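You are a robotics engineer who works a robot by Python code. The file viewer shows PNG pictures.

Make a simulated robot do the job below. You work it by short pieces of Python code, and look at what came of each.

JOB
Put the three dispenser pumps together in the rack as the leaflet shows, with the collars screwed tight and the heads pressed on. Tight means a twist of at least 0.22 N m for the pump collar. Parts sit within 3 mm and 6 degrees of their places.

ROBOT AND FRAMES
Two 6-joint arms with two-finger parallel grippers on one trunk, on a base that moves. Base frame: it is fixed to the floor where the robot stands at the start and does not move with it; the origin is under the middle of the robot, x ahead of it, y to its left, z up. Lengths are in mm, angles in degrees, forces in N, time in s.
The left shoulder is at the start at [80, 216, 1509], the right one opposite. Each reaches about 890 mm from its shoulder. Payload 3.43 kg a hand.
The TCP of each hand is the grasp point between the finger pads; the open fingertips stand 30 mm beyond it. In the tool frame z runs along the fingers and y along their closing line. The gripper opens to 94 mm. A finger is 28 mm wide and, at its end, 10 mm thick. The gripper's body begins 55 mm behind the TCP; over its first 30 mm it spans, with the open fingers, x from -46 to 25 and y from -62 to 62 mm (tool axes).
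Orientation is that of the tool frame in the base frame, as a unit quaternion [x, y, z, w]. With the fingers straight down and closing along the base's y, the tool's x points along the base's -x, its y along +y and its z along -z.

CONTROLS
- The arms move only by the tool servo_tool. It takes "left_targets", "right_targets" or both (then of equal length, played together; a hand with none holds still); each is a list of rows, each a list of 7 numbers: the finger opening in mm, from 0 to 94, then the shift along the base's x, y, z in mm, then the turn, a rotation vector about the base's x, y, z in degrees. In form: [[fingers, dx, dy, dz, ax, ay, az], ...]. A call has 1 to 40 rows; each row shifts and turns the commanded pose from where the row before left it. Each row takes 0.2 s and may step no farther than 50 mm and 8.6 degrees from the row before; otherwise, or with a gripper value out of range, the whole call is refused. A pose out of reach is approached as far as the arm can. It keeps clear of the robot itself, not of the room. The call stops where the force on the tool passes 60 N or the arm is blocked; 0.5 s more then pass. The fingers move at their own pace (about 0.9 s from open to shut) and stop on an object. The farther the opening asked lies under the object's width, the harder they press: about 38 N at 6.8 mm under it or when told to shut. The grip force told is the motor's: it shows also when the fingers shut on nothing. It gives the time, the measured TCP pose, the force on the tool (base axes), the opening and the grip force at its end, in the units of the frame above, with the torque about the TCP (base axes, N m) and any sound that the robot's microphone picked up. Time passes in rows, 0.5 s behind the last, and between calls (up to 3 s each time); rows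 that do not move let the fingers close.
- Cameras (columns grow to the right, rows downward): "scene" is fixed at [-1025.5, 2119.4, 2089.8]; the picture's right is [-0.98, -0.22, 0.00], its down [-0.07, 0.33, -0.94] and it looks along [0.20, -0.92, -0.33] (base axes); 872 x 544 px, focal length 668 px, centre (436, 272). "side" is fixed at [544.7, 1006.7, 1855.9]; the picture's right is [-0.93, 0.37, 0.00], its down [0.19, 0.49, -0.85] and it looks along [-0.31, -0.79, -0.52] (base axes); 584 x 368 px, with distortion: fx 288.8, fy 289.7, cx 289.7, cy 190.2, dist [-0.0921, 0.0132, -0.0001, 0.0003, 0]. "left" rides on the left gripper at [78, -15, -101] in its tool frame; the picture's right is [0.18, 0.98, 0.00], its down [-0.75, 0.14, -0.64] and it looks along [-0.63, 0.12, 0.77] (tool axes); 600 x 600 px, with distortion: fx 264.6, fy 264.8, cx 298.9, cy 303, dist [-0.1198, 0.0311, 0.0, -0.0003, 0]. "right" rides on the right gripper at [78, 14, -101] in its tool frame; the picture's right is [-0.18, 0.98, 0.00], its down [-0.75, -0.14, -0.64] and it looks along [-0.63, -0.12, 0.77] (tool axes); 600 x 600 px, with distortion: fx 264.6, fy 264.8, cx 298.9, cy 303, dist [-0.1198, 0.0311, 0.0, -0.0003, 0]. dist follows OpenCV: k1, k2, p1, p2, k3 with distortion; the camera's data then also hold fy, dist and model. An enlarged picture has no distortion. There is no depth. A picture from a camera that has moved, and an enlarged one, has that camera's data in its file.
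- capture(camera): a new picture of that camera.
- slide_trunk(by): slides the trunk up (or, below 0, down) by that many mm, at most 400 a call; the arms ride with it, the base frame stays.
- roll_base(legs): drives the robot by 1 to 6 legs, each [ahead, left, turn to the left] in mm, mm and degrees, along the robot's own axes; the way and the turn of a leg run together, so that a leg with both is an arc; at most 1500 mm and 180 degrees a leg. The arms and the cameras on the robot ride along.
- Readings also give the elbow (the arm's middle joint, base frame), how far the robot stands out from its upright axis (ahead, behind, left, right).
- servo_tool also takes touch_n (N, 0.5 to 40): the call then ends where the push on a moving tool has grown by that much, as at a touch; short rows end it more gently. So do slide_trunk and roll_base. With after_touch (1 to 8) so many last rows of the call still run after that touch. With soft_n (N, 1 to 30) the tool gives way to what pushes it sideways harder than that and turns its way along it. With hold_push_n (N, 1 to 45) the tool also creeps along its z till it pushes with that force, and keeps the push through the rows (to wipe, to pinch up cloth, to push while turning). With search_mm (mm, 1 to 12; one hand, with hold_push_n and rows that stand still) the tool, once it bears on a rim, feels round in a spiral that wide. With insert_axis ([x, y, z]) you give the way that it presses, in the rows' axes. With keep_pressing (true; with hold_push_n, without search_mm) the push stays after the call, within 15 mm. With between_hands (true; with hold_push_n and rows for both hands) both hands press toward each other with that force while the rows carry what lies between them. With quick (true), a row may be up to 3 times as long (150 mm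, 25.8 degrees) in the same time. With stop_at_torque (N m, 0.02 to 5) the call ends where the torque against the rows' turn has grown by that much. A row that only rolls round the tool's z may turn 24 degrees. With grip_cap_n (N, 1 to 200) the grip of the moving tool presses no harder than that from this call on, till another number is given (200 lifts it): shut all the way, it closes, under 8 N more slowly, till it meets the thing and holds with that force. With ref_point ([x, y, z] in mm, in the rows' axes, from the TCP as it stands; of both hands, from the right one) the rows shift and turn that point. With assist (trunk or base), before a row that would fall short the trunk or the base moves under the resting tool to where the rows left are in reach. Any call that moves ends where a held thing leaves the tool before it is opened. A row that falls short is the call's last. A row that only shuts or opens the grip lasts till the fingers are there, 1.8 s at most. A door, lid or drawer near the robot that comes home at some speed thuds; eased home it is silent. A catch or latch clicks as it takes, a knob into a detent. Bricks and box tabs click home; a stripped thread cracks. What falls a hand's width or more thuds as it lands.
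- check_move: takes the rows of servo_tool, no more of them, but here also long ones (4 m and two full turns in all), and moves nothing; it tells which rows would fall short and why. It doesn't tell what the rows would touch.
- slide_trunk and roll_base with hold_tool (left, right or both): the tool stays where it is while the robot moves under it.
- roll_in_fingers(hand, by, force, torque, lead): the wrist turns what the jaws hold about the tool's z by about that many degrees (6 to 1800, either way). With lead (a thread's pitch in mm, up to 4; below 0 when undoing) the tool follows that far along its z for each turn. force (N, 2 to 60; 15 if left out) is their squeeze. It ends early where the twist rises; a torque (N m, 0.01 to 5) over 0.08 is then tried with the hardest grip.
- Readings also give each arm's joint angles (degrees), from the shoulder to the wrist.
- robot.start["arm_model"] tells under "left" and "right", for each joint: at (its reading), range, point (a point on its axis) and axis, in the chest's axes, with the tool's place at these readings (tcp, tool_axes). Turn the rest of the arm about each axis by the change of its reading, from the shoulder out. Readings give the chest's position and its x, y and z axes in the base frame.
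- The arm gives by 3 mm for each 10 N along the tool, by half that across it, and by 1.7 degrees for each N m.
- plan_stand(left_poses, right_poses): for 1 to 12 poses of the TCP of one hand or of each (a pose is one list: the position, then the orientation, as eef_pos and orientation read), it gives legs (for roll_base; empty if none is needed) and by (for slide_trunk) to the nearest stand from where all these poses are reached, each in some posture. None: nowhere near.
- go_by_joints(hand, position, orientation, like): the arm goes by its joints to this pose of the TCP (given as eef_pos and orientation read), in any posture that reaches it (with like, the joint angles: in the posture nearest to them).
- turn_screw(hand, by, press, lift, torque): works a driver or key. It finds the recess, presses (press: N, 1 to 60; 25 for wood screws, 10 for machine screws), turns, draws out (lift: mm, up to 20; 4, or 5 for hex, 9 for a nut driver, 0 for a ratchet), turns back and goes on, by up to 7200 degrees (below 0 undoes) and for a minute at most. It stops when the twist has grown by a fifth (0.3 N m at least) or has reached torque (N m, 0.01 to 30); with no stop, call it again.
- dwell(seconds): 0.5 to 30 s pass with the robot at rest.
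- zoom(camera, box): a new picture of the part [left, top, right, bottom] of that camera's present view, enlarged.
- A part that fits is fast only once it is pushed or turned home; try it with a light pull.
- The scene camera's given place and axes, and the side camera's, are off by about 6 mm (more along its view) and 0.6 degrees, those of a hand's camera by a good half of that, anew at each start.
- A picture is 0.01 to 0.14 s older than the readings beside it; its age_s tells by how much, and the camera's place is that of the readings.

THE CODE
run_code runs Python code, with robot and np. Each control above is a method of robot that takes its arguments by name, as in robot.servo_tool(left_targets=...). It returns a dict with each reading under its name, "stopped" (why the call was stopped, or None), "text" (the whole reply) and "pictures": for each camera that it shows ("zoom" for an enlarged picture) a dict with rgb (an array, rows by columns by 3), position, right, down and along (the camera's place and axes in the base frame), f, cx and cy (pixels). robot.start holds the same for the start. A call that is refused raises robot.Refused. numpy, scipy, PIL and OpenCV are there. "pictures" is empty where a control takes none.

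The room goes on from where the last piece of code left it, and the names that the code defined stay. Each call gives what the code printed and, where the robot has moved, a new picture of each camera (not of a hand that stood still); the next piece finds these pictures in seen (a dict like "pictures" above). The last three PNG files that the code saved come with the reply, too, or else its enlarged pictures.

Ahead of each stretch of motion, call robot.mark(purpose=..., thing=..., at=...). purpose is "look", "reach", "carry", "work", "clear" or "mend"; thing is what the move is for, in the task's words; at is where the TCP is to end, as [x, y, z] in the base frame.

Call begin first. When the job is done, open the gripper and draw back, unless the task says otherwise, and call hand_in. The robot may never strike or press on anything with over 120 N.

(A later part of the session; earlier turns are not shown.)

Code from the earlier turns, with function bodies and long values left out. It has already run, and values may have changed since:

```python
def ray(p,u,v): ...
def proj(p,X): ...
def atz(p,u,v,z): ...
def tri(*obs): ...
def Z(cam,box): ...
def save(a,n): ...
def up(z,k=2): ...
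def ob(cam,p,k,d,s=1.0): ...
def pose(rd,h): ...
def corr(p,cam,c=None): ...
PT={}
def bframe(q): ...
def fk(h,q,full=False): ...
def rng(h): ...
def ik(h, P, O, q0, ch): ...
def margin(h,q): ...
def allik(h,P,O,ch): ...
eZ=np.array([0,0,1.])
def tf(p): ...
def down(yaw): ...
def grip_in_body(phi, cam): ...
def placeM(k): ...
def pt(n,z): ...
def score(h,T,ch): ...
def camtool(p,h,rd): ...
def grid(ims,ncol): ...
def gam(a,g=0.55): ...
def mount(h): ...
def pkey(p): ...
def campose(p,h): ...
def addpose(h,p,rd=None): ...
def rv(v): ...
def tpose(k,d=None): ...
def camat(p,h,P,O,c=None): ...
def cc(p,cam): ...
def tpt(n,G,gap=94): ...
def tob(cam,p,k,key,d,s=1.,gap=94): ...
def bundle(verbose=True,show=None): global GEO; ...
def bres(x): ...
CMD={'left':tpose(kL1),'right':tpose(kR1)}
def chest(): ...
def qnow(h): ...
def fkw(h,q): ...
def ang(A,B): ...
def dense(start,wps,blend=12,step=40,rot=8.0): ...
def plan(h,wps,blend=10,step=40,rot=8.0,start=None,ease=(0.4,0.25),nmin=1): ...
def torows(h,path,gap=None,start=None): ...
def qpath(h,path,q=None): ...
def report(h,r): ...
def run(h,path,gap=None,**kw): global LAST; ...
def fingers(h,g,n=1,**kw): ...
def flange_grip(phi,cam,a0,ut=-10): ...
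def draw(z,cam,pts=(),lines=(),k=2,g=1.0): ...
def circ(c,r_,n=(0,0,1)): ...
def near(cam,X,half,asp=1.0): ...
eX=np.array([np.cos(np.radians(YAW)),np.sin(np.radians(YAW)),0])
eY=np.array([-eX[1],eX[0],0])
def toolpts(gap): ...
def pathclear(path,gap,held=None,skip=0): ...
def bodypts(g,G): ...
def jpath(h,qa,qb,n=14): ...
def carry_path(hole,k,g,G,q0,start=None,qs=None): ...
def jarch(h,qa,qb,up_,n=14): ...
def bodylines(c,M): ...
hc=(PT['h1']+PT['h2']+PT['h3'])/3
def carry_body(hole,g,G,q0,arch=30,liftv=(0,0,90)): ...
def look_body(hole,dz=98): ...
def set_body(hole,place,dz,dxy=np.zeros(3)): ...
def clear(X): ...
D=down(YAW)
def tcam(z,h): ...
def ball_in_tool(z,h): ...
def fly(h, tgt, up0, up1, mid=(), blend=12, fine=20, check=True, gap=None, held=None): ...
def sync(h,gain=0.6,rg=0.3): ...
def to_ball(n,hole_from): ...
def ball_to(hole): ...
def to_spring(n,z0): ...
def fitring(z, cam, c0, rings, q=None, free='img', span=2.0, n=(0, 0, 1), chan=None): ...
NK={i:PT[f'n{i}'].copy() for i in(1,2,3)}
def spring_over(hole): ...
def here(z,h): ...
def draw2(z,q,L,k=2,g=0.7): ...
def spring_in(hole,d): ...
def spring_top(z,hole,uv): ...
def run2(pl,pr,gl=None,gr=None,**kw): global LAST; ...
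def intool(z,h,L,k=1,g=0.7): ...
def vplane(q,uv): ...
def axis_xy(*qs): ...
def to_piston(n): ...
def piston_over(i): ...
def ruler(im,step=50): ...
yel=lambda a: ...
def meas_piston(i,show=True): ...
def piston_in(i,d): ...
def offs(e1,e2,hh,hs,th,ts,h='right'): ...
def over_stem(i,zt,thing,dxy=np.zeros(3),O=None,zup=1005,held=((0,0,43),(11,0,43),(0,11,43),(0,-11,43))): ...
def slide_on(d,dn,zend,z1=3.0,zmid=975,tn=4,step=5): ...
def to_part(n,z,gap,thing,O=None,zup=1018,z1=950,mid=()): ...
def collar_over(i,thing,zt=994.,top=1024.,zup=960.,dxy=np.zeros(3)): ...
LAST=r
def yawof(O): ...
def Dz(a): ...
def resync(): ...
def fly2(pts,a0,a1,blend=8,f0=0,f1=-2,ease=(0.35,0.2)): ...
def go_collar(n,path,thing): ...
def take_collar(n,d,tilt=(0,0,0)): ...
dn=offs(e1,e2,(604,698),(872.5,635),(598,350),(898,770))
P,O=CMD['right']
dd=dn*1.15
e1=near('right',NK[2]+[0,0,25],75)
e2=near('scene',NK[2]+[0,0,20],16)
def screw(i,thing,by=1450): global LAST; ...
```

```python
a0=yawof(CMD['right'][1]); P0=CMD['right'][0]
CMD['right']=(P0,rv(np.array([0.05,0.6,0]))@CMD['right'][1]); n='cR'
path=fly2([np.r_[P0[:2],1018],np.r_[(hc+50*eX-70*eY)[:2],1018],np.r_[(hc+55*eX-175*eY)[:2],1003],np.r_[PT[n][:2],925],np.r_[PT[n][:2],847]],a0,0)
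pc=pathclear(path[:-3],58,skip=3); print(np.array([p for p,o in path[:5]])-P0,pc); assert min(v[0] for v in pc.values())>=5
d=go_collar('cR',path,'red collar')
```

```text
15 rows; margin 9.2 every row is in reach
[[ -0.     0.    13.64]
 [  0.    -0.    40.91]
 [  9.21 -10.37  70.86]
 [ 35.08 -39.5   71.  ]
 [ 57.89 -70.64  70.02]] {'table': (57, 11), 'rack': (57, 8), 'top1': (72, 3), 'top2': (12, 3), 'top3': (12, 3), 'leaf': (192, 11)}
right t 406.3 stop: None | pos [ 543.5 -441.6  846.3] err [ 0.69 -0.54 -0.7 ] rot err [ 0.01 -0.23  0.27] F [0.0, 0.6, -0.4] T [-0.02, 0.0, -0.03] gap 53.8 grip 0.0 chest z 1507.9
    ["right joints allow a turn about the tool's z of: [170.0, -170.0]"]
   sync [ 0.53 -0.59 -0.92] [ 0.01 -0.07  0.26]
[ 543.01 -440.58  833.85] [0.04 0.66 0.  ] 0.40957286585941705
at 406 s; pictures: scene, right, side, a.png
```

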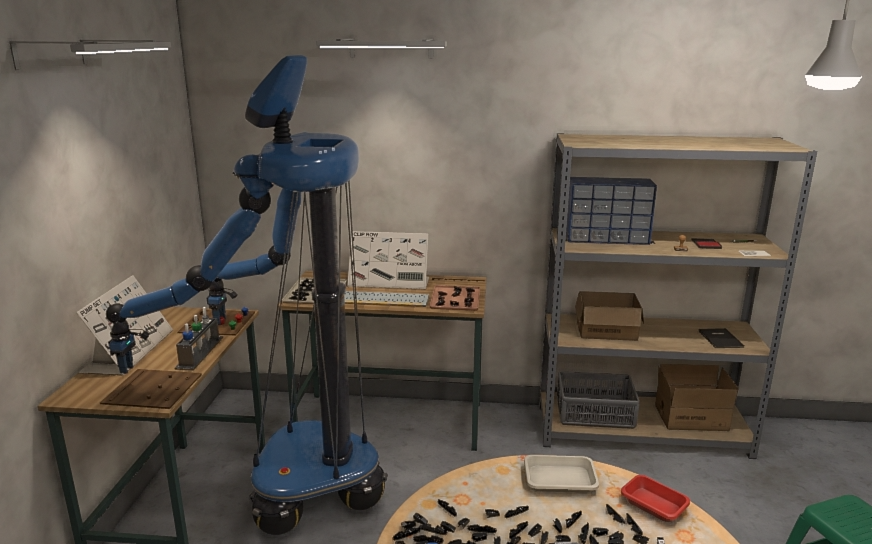

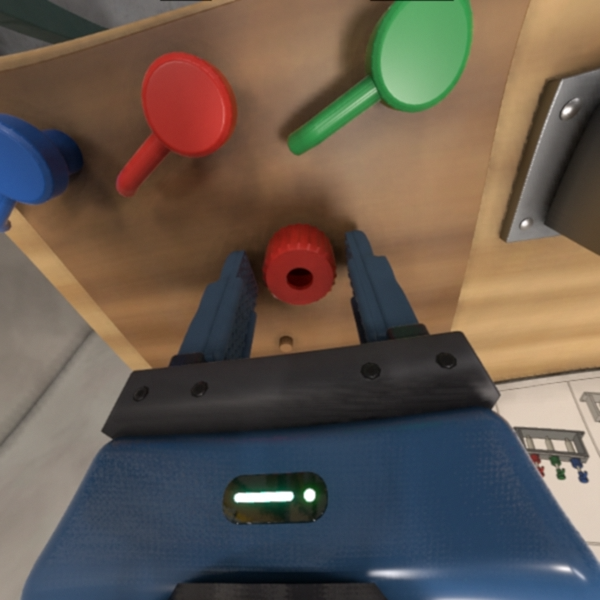

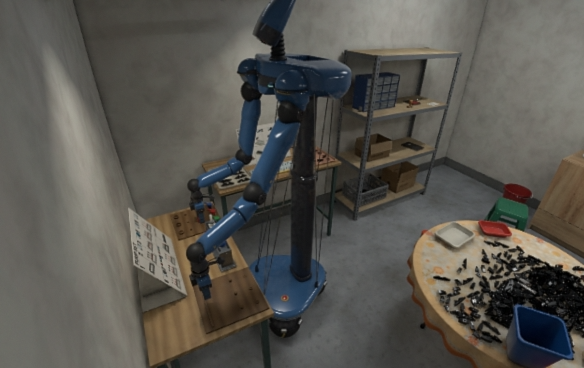

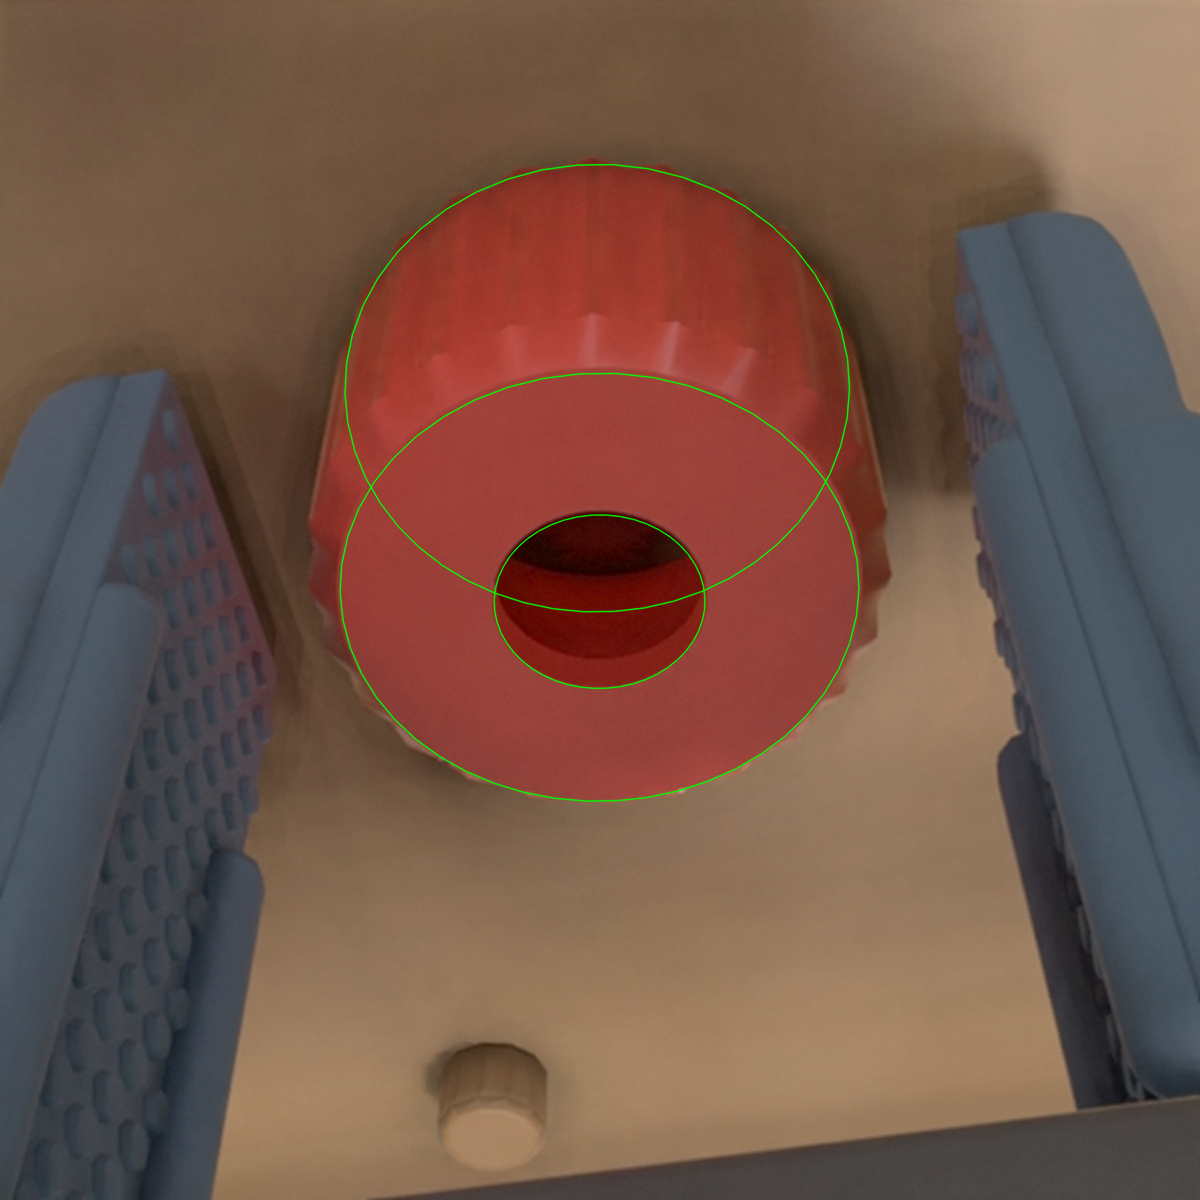

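```python
HP={}
for n in ('hR','hG'):
    zz=near('right',PT[n]+[10,-15,-5],110); HP[n]=(zz,cc(zz,'right'))
HS={n:near('scene',PT[n]+[5,-10,-12],16) for n in ('hR','hG','hB')}
take_collar('cR',d)
assert 36<LAST['right_finger_gap']<39.5 and LAST['right_grip_force']>10
e1,e2=collar_over(3,'red collar')
save(gam(up(e1),0.7),'b.png'); save(gam(up(e2),0.7),'c.png')
```

```text
right t 407.7 stop: None | pos [ 543.6 -439.9  846.7] err [ 0.79  1.16 -0.03] rot err [ 0.01 -0.23  0.27] F [-0.6, 0.0, 0.8] T [-0.02, 0.01, -0.02] gap 38.0 grip 18.1 chest z 1508.4
    ["right joints allow a turn about the tool's z of: [170.0, -170.0]"]
12 rows; margin 5.3 every row is in reach
{'table': (110, 3), 'rack': (70, 6), 'top1': (142, 9), 'top2': (59, 9), 'top3': (7, 9), 'leaf': (218, 4)}
right t 411.2 stop: None | pos [ 492.9 -247.4  993.9] err [-0.03  0.17 -0.1 ] rot err [ 0.01 -0.23  0.27] F [0.2, 0.3, 0.2] T [0.01, 0.01, -0.01] gap 38.0 grip 18.7 chest z 1508.4
    ["right joints allow a turn about the tool's z of: [140.0, -200.0]"]
at 411 s; pictures: scene, right, side, a.png, b.png, c.png
```

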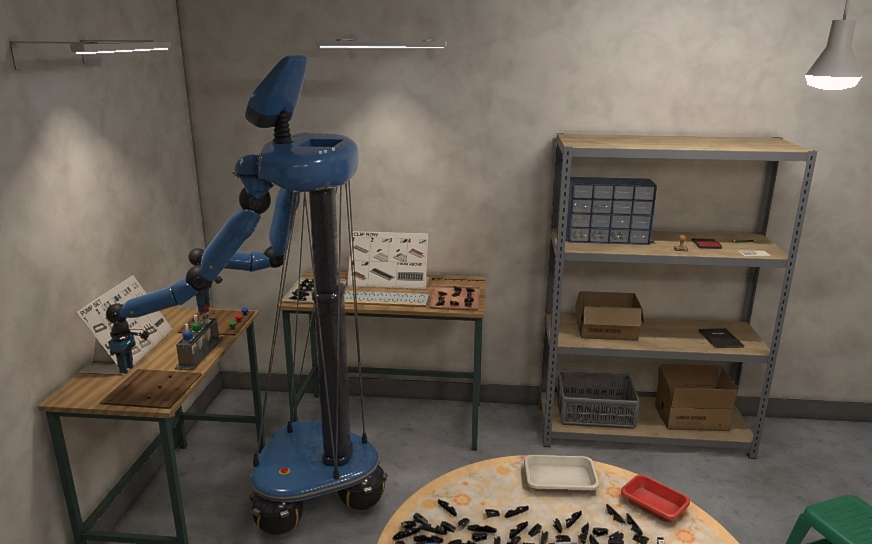

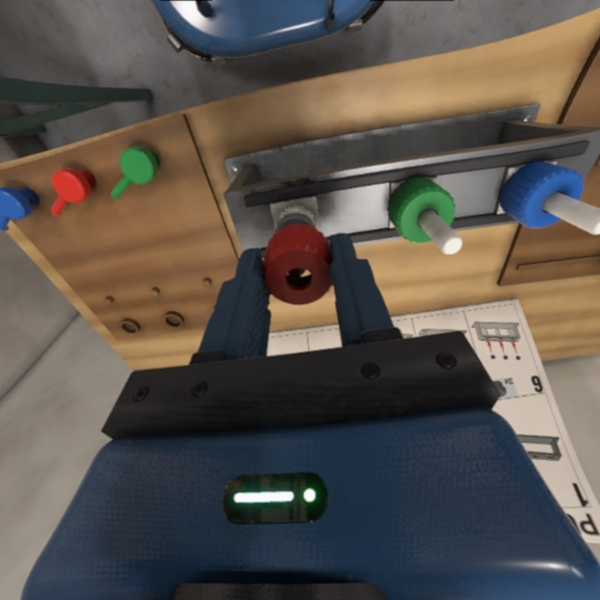

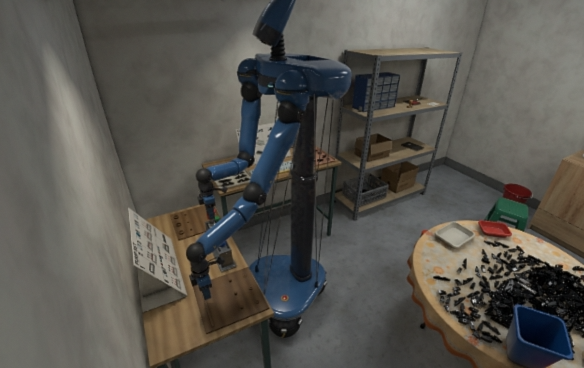

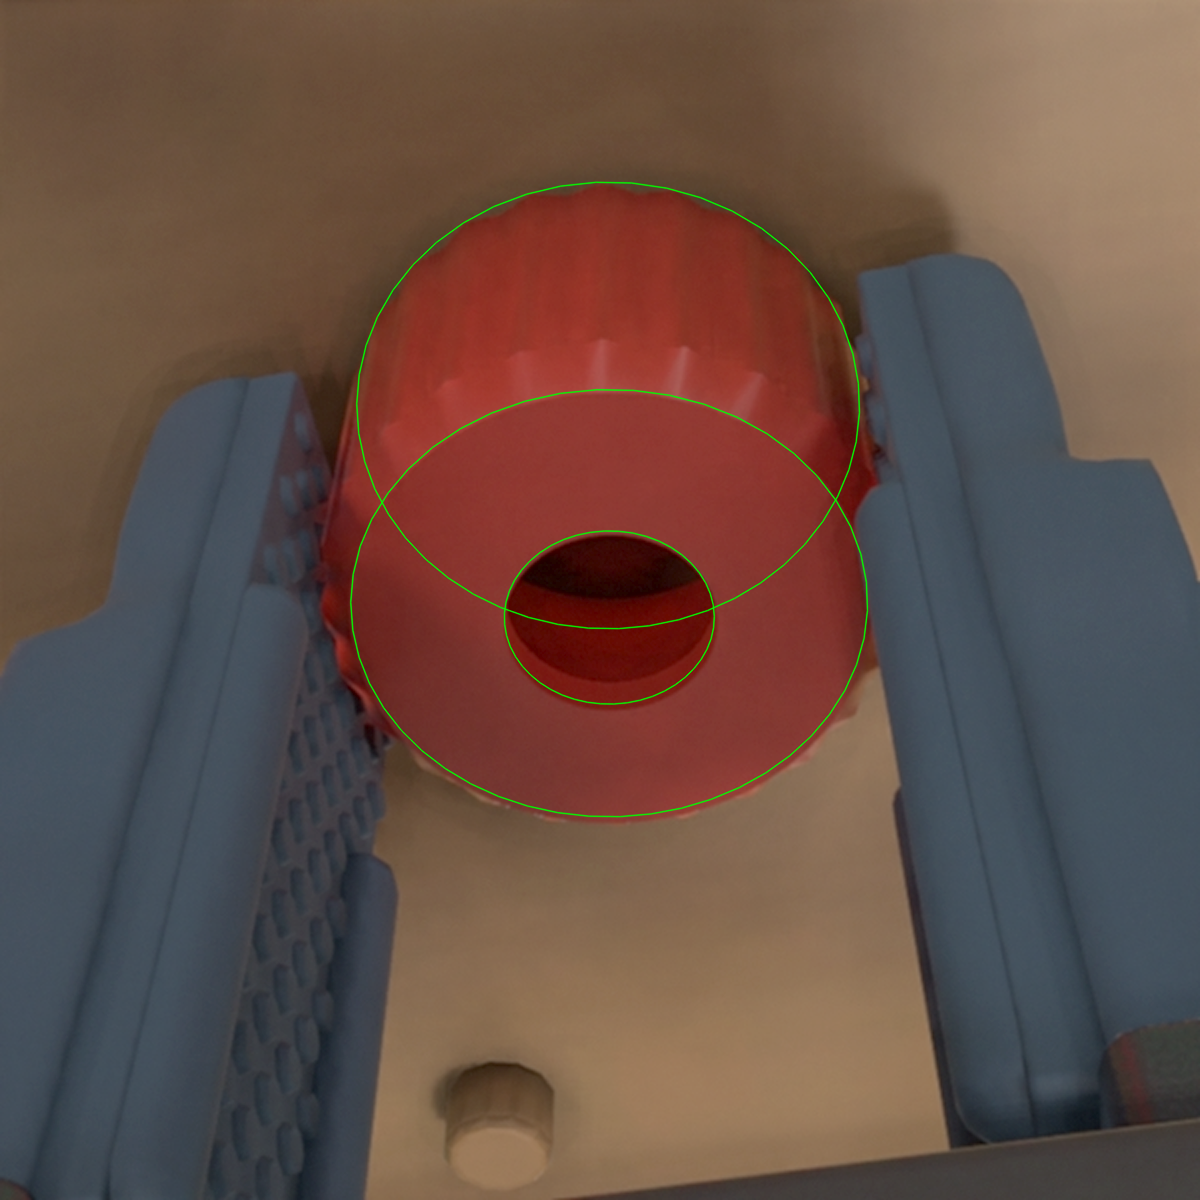

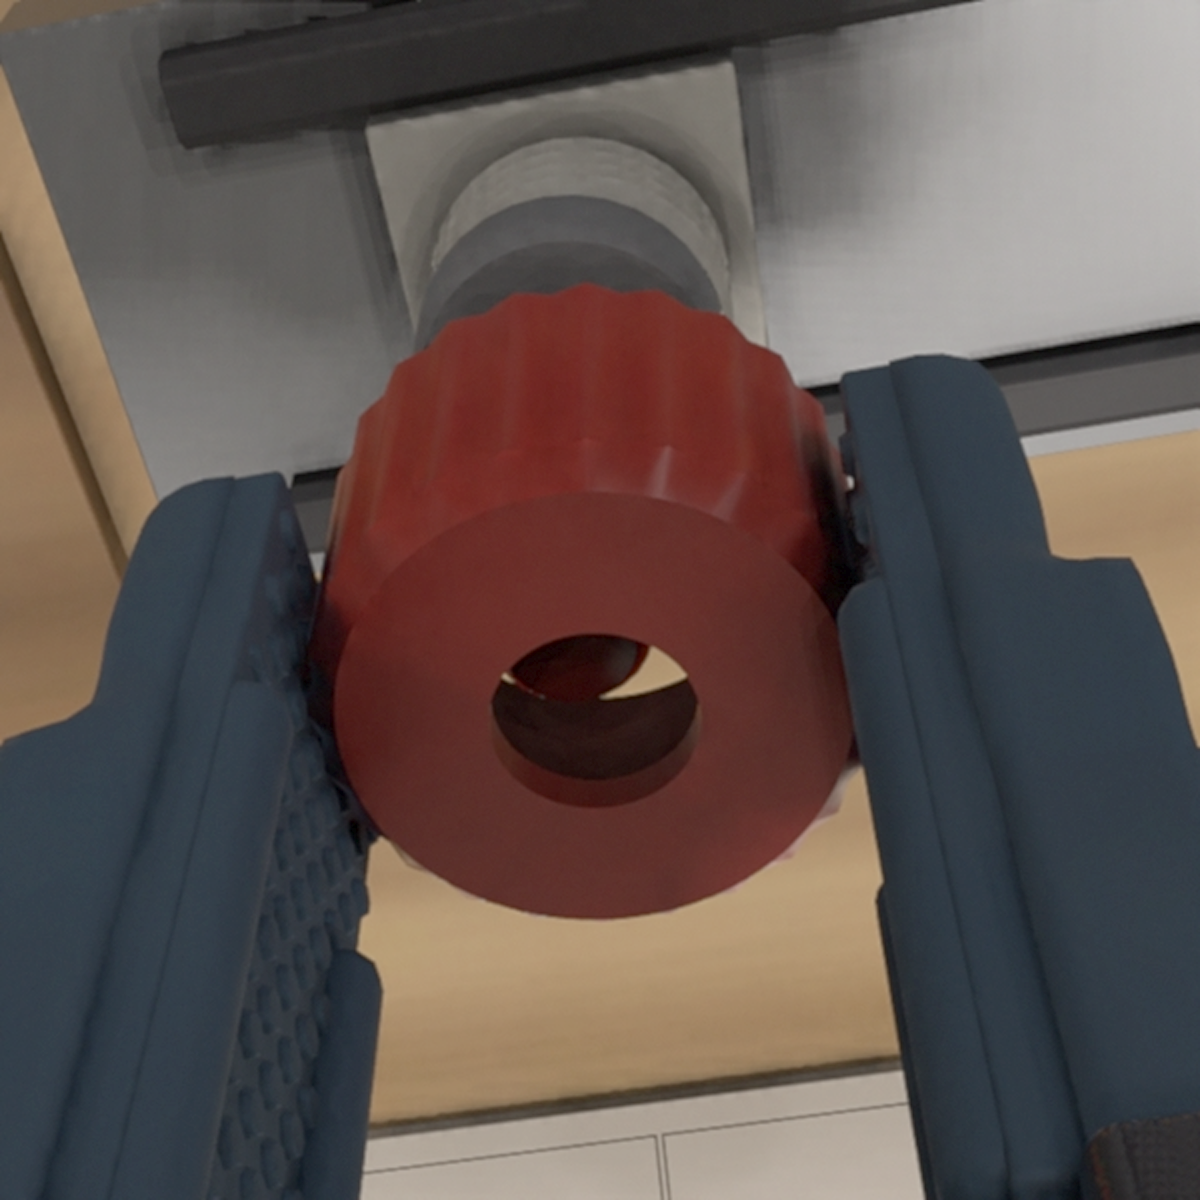

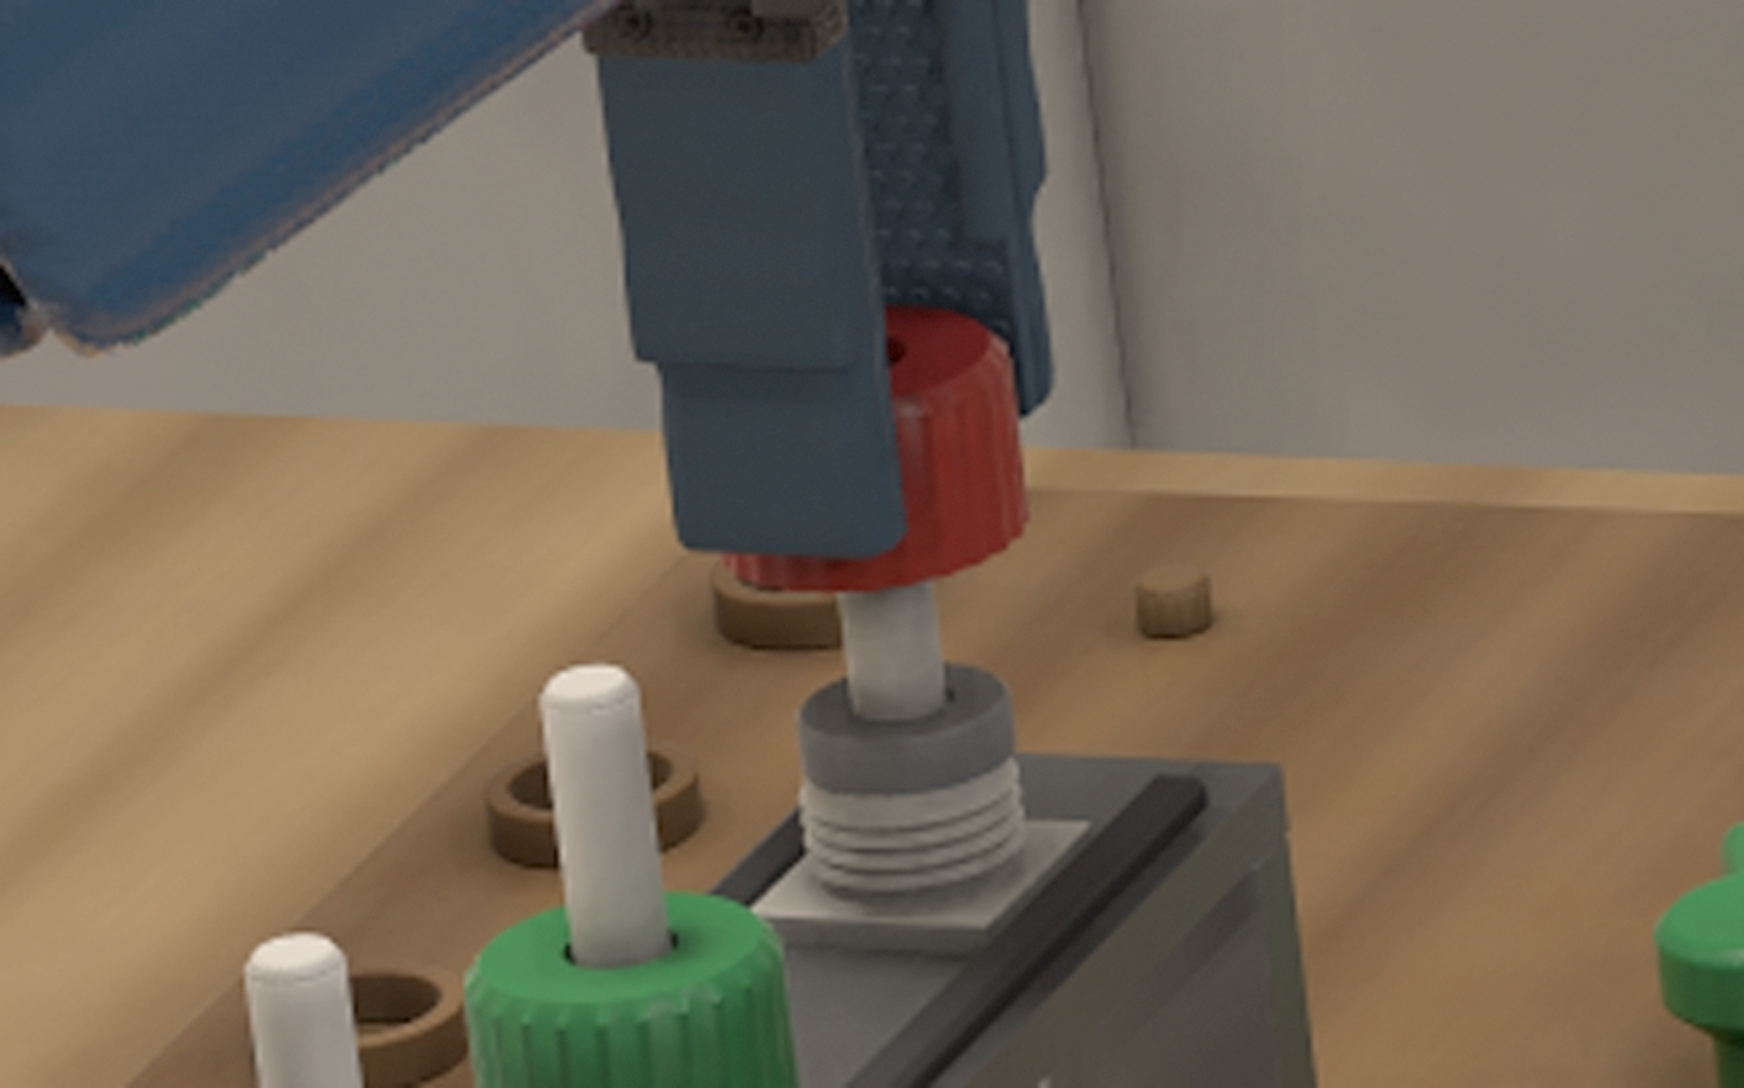

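```python
d=offs(e1,e2,(596,719),(876.5,535),(574,640),(890,620))
dn=offs(e1,e2,(596,719),(876.5,535),(576,310),(911,790))
r=slide_on(d,dn,948,z1=3,zmid=974,tn=4,step=5)
CMD['right']=(CMD['right'][0],D)
e1=near('right',NK[3]+[0,0,25],75); e2=near('scene',NK[3]+[0,0,20],16)
save(gam(up(e1),0.7),'a.png'); save(gam(up(e2),0.7),'b.png')
```

```text
[ 492.42 -247.87] [ 492.96 -249.41] [ 0.55 -1.54]
[ 492.42 -247.87] [ 492.99 -249.43] [ 0.57 -1.57]
right t 413.8 stop: stopped in row 11 (right hand): the force on the tool changed by as much as was asked; the commanded pose now lies on the row's line, as far along as the tool got | pos [ 493.4 -248.   955.2] err [-0.1   1.14  7.2 ] rot err [-0.11 -0.12  0.27] F [-0.7, -0.4, 1.1] T [0.0, -0.04, 0.0] gap 38.0 grip 18.1 chest z 1508.4
    ["right joints allow a turn about the tool's z of: [140.0, -200.0]", "stopped in row 11 (right hand): the force on the tool changed by as much as was asked; the commanded pose now lies on the row's line, as far along as the tool got"]
at 414 s; pictures: scene, right, side, a.png, b.png
```

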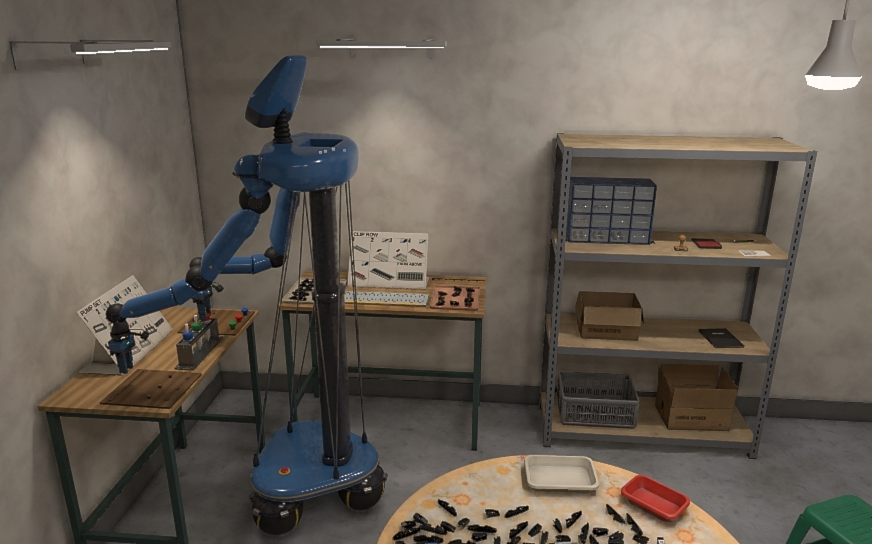

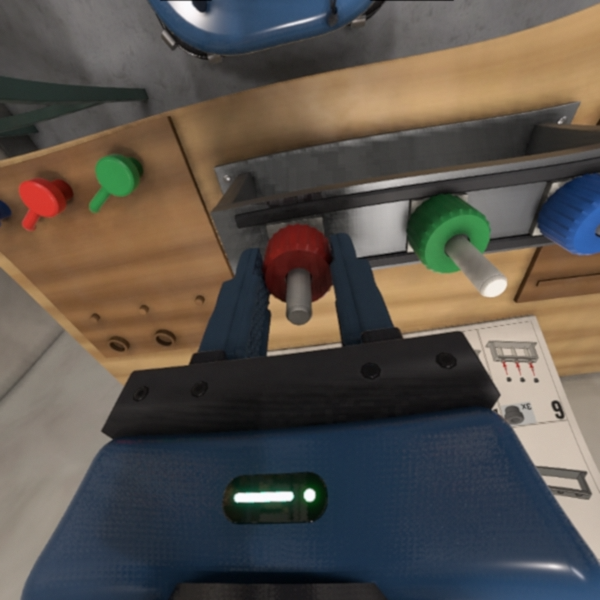

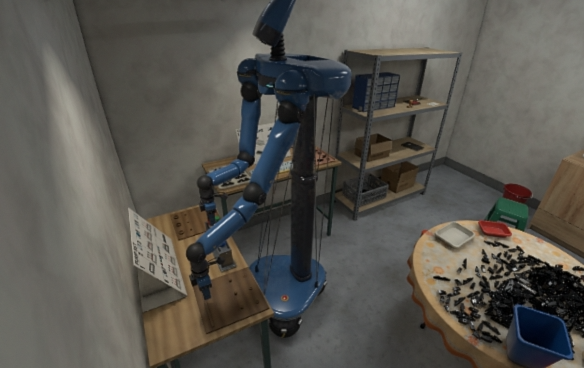

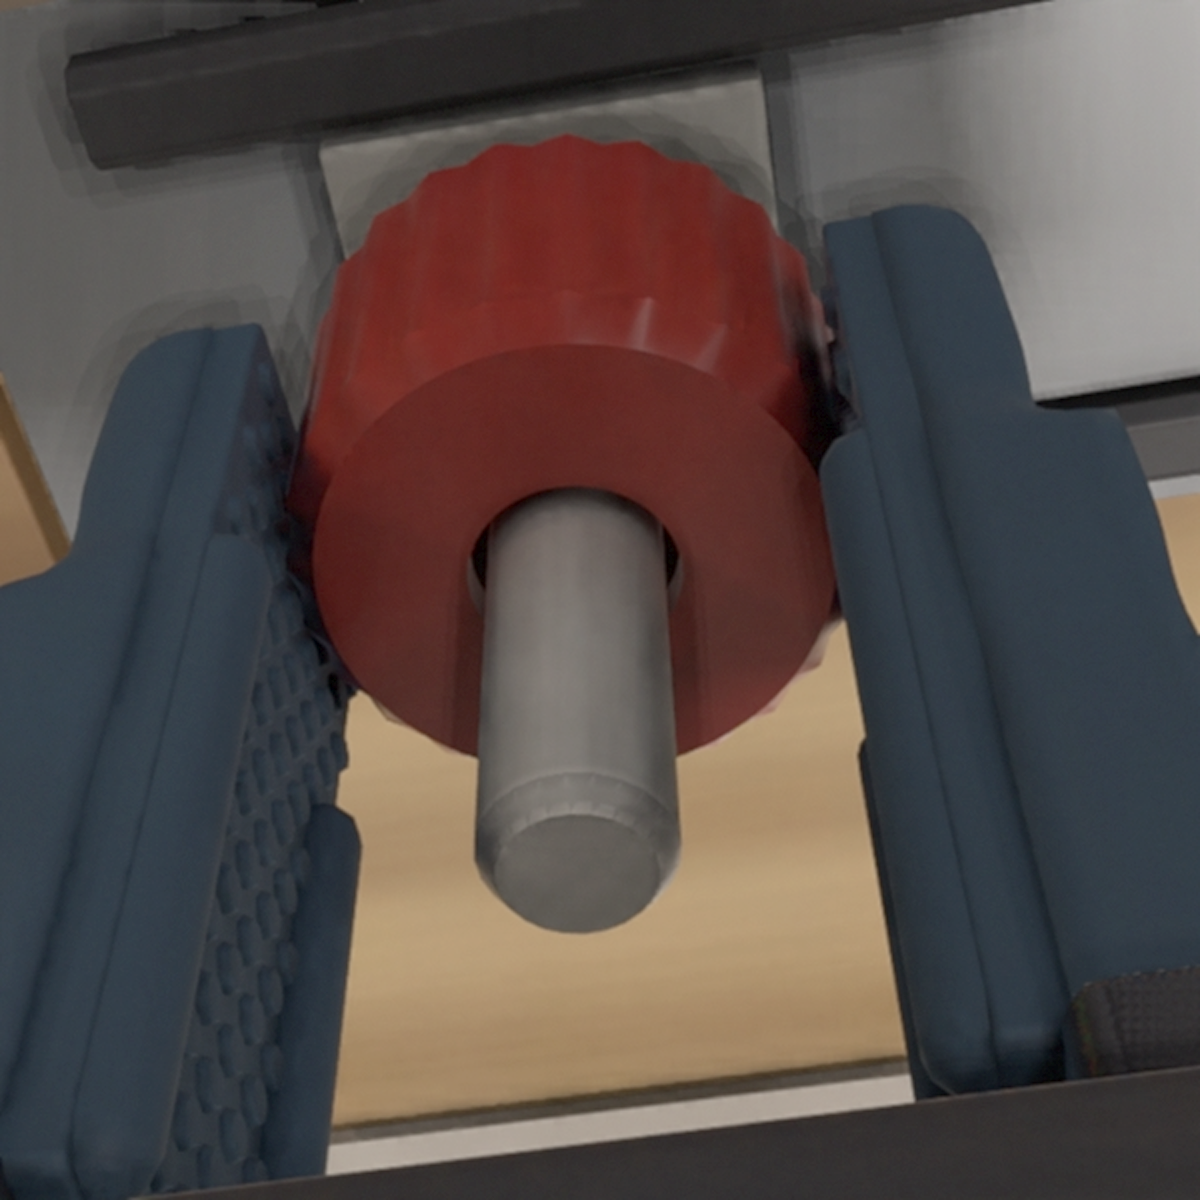

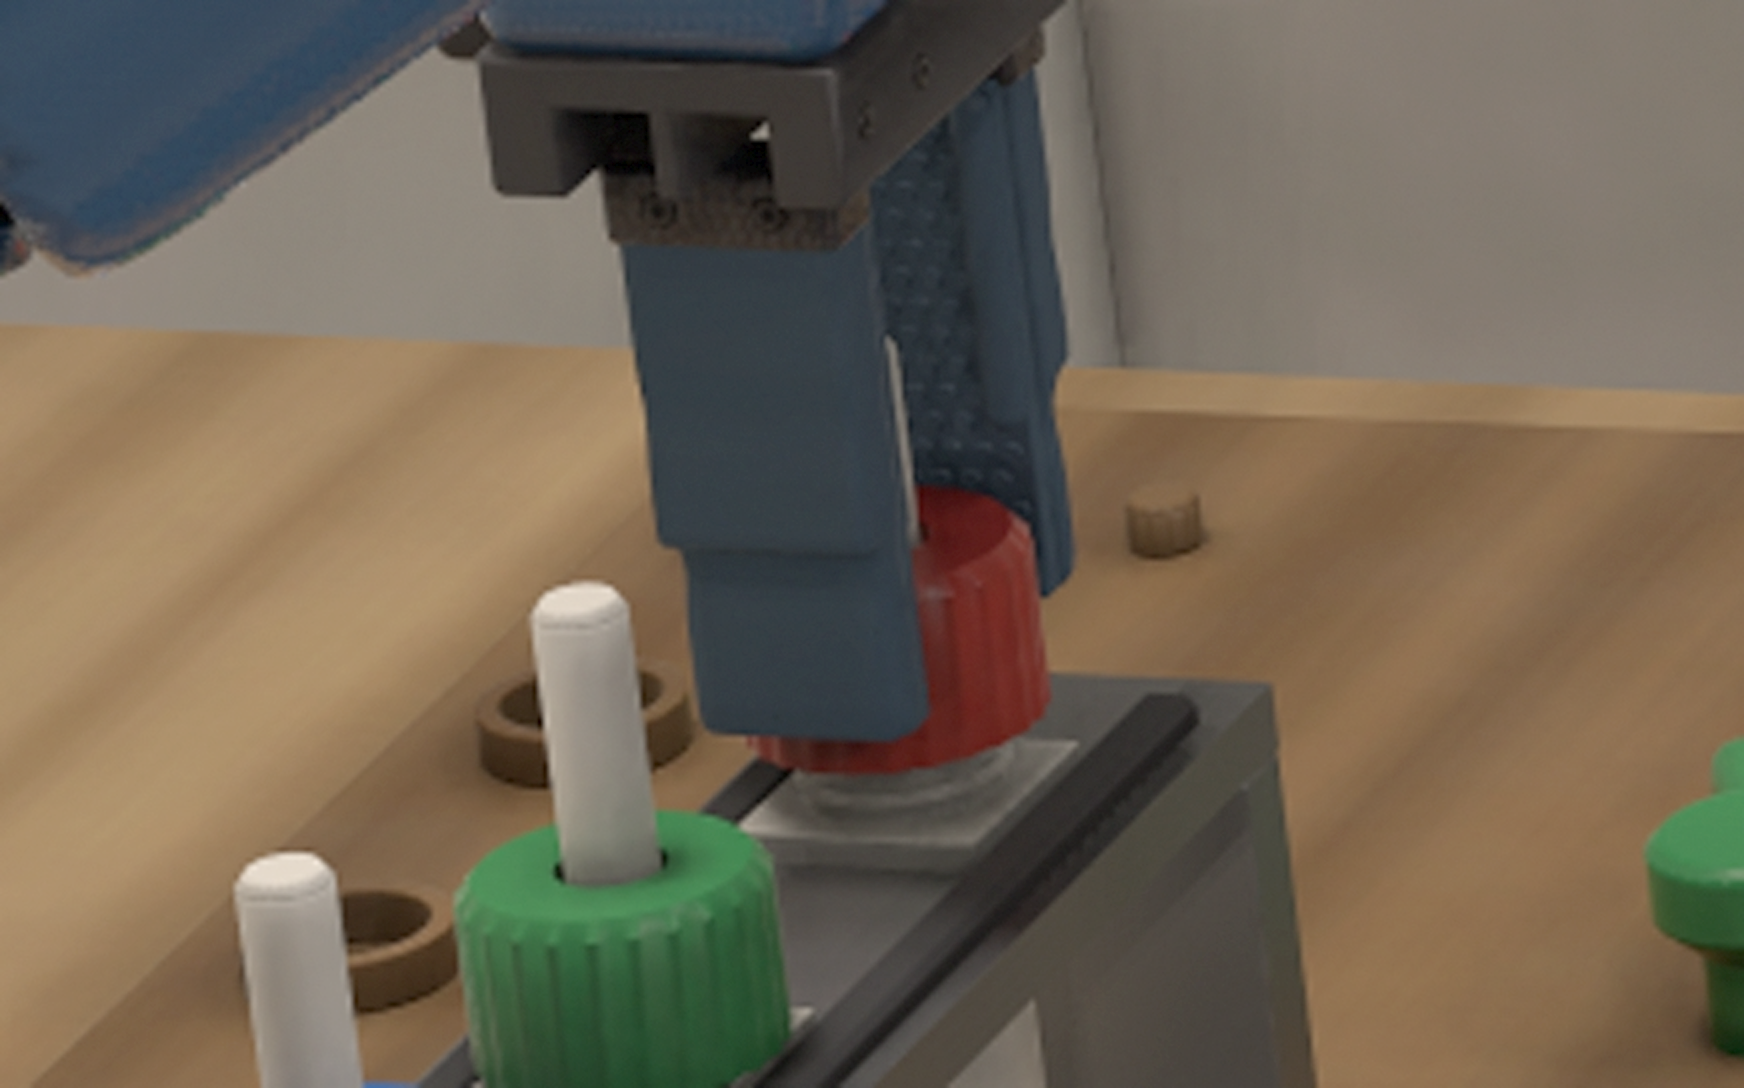

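```python
screw(3,'red collar')
if 'rose to the torque' not in LAST['text'] and not LAST['stopped'] and 'crack' not in LAST['text']:
    screw(3,'red collar',by=420)
```

```text
time_s: 475.7
right_eef_pos: [494.9, -248.4, 948.0]
right_orientation: [0.838, 0.546, -0.003, -0.008]
right_ft_force: [-0.7, 0.1, -0.4]
right_mean force: [-0.1, -0.05, 0.32]
right_torque: [0.03, -0.01, -0.01]
right_finger_gap: 57.8
right_grip_force: 0.1
right_joint angles: [-30.6, 8.6, 0.0, 87.7, 1.0, -96.6, 151.6]
right_elbow: [245.3, -447.1, 1157.4]
fingers rolled: 1020.0
strokes: 7
resync [ 494.9 -248.4  948. ] -120.7739314262948 [ 0.58  0.79 -0.  ]
time_s: 500.2
right_eef_pos: [493.2, -248.7, 947.4]
right_orientation: [-0.185, 0.983, 0.001, -0.005]
right_ft_force: [0.0, -0.8, 0.0]
right_mean force: [-0.11, 0.09, 0.19]
right_torque: [0.0, 0.03, 0.01]
right_finger_gap: 57.7
right_grip_force: 0.1
right_joint angles: [-30.8, 8.8, 0.0, 87.2, 0.5, -96.5, 16.7]
right_elbow: [244.8, -444.2, 1155.7]
fingers rolled: 93.0
strokes: 3
stopped: the twist at the wrist rose to the torque asked for
resync [ 493.2 -248.7  947.4] 14.366598297318934 [0.01 0.58 0.  ]
at 500 s; pictures: scene, right, side, a.png, b.png
```

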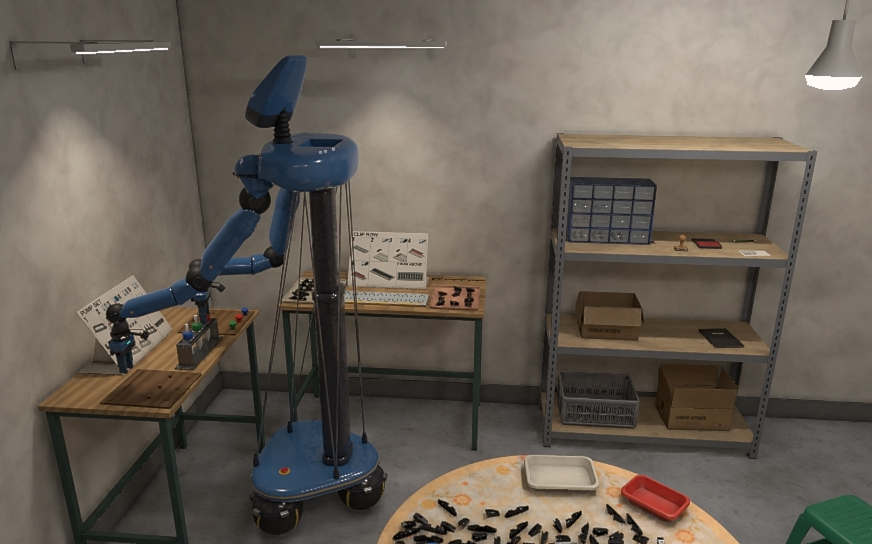

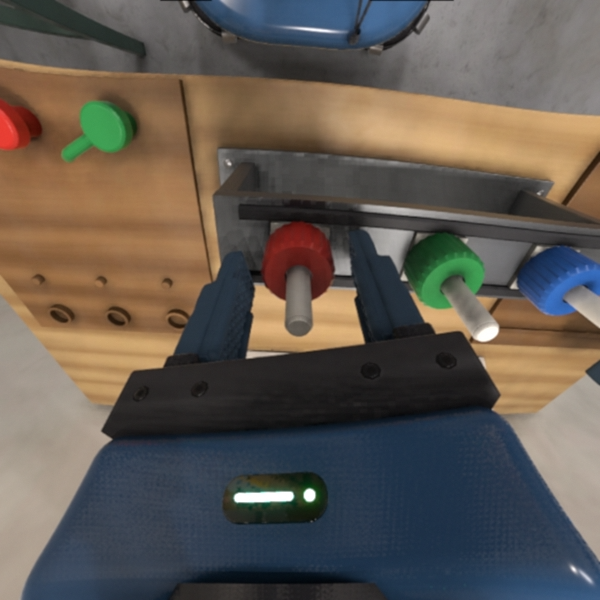

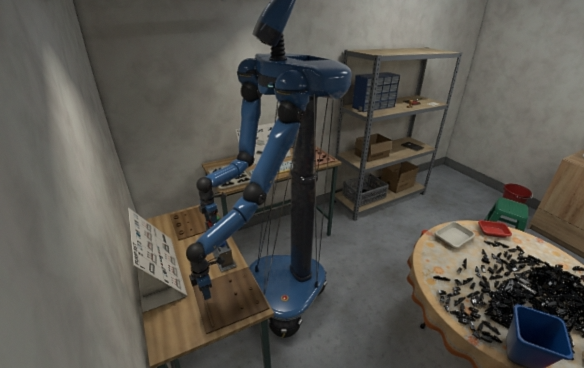

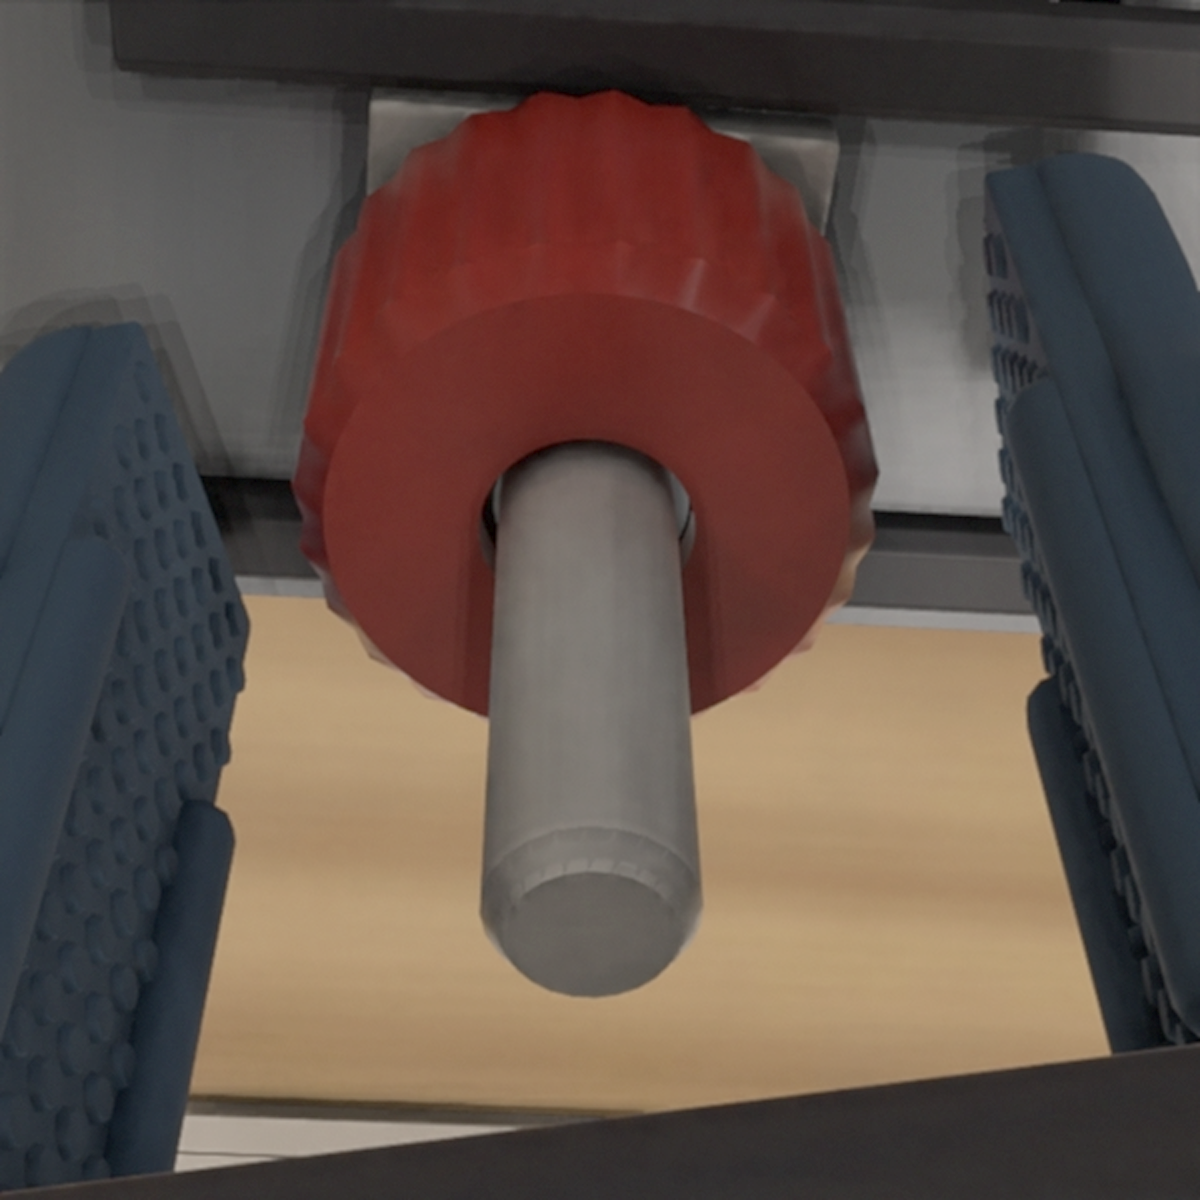

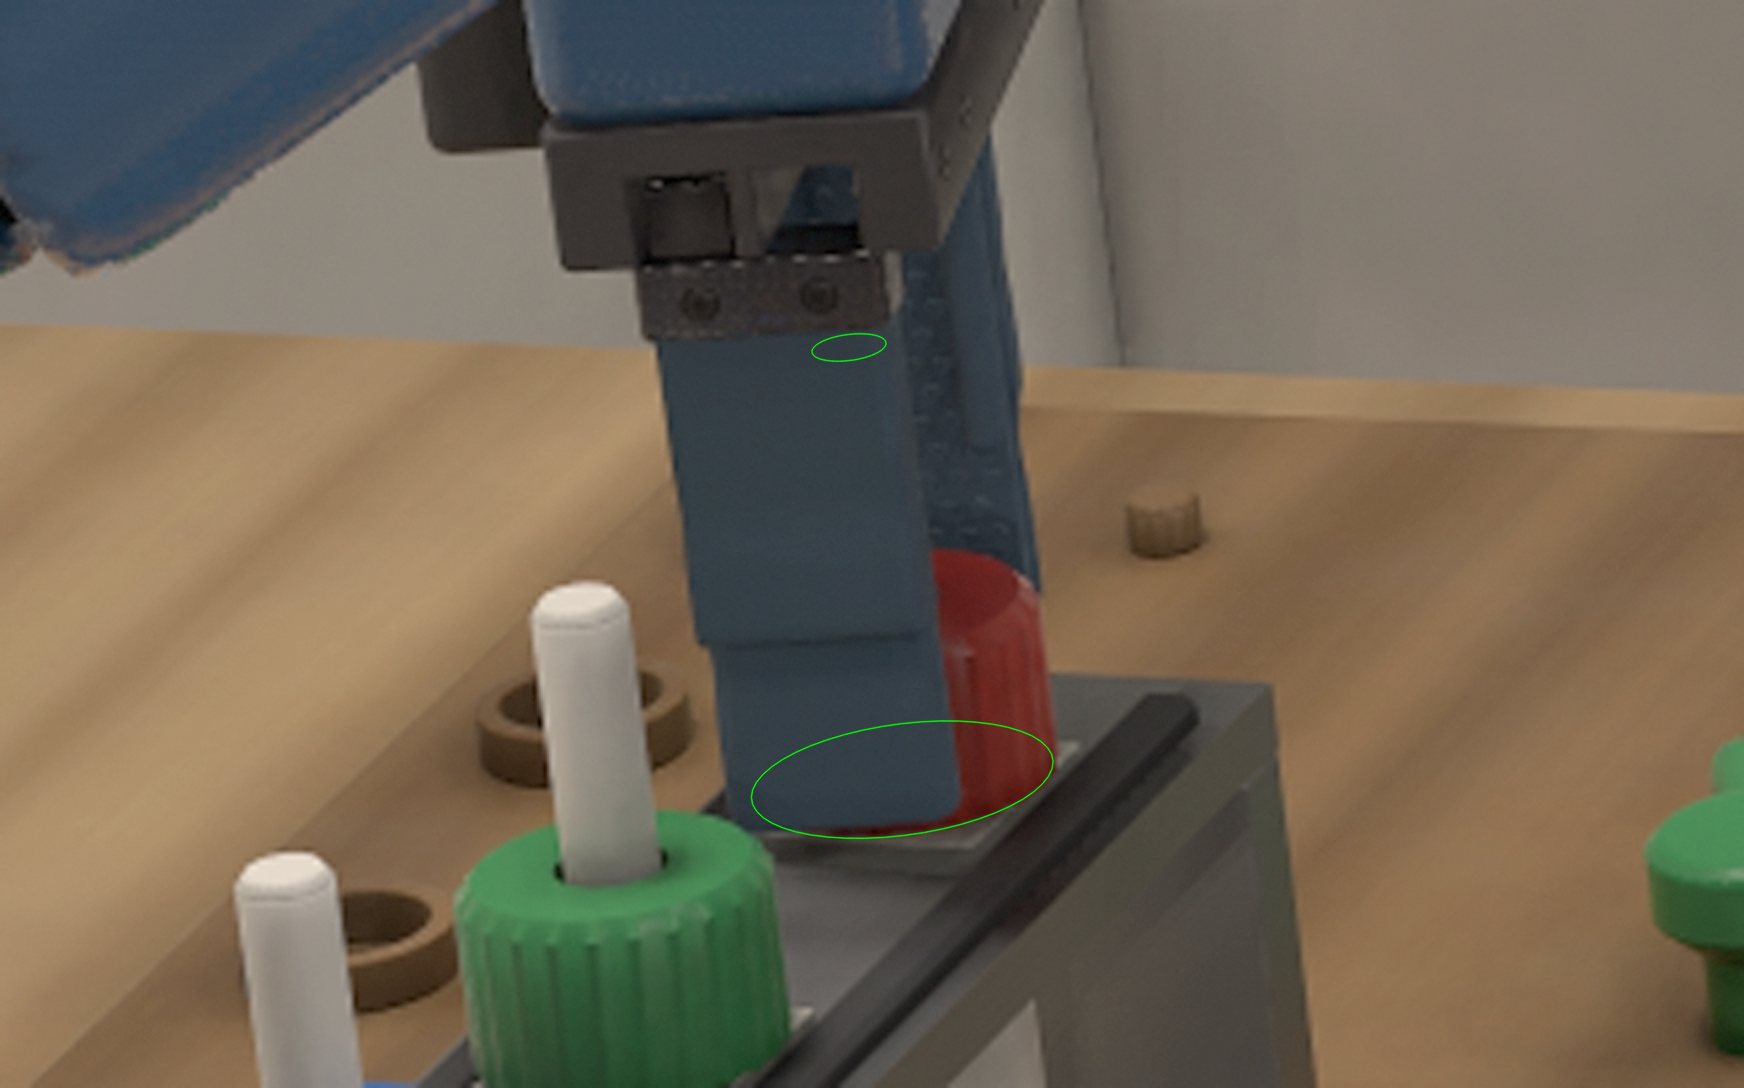

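```python
def headmodel(c,ang,Rd=15.,L=48.,zs=-5.5):
    u=np.cos(np.radians(ang))*eX+np.sin(np.radians(ang))*eY
    return [circ(c,Rd-1.3),circ(c-[0,0,1.3],Rd),circ(c-[0,0,11],Rd),circ(c-[0,0,32],9.25),np.array([c+zs*eZ,c+zs*eZ+L*u])]
ims=[]
for n in ('hR','hG'):
    zz,q=HP[n]; ims.append(draw2(zz,q,headmodel(PT[n],-57)))
save(ims[0],'a.png'); save(ims[1],'b.png')
zz=HS['hR']; save(draw2(zz,cc(zz,'scene'),headmodel(PT['hR'],-57)+headmodel(PT['hG'],-57)+headmodel(PT['hB'],-57)),'c.png')
```

```text
at 500 s; pictures: a.png, b.png, c.png
```

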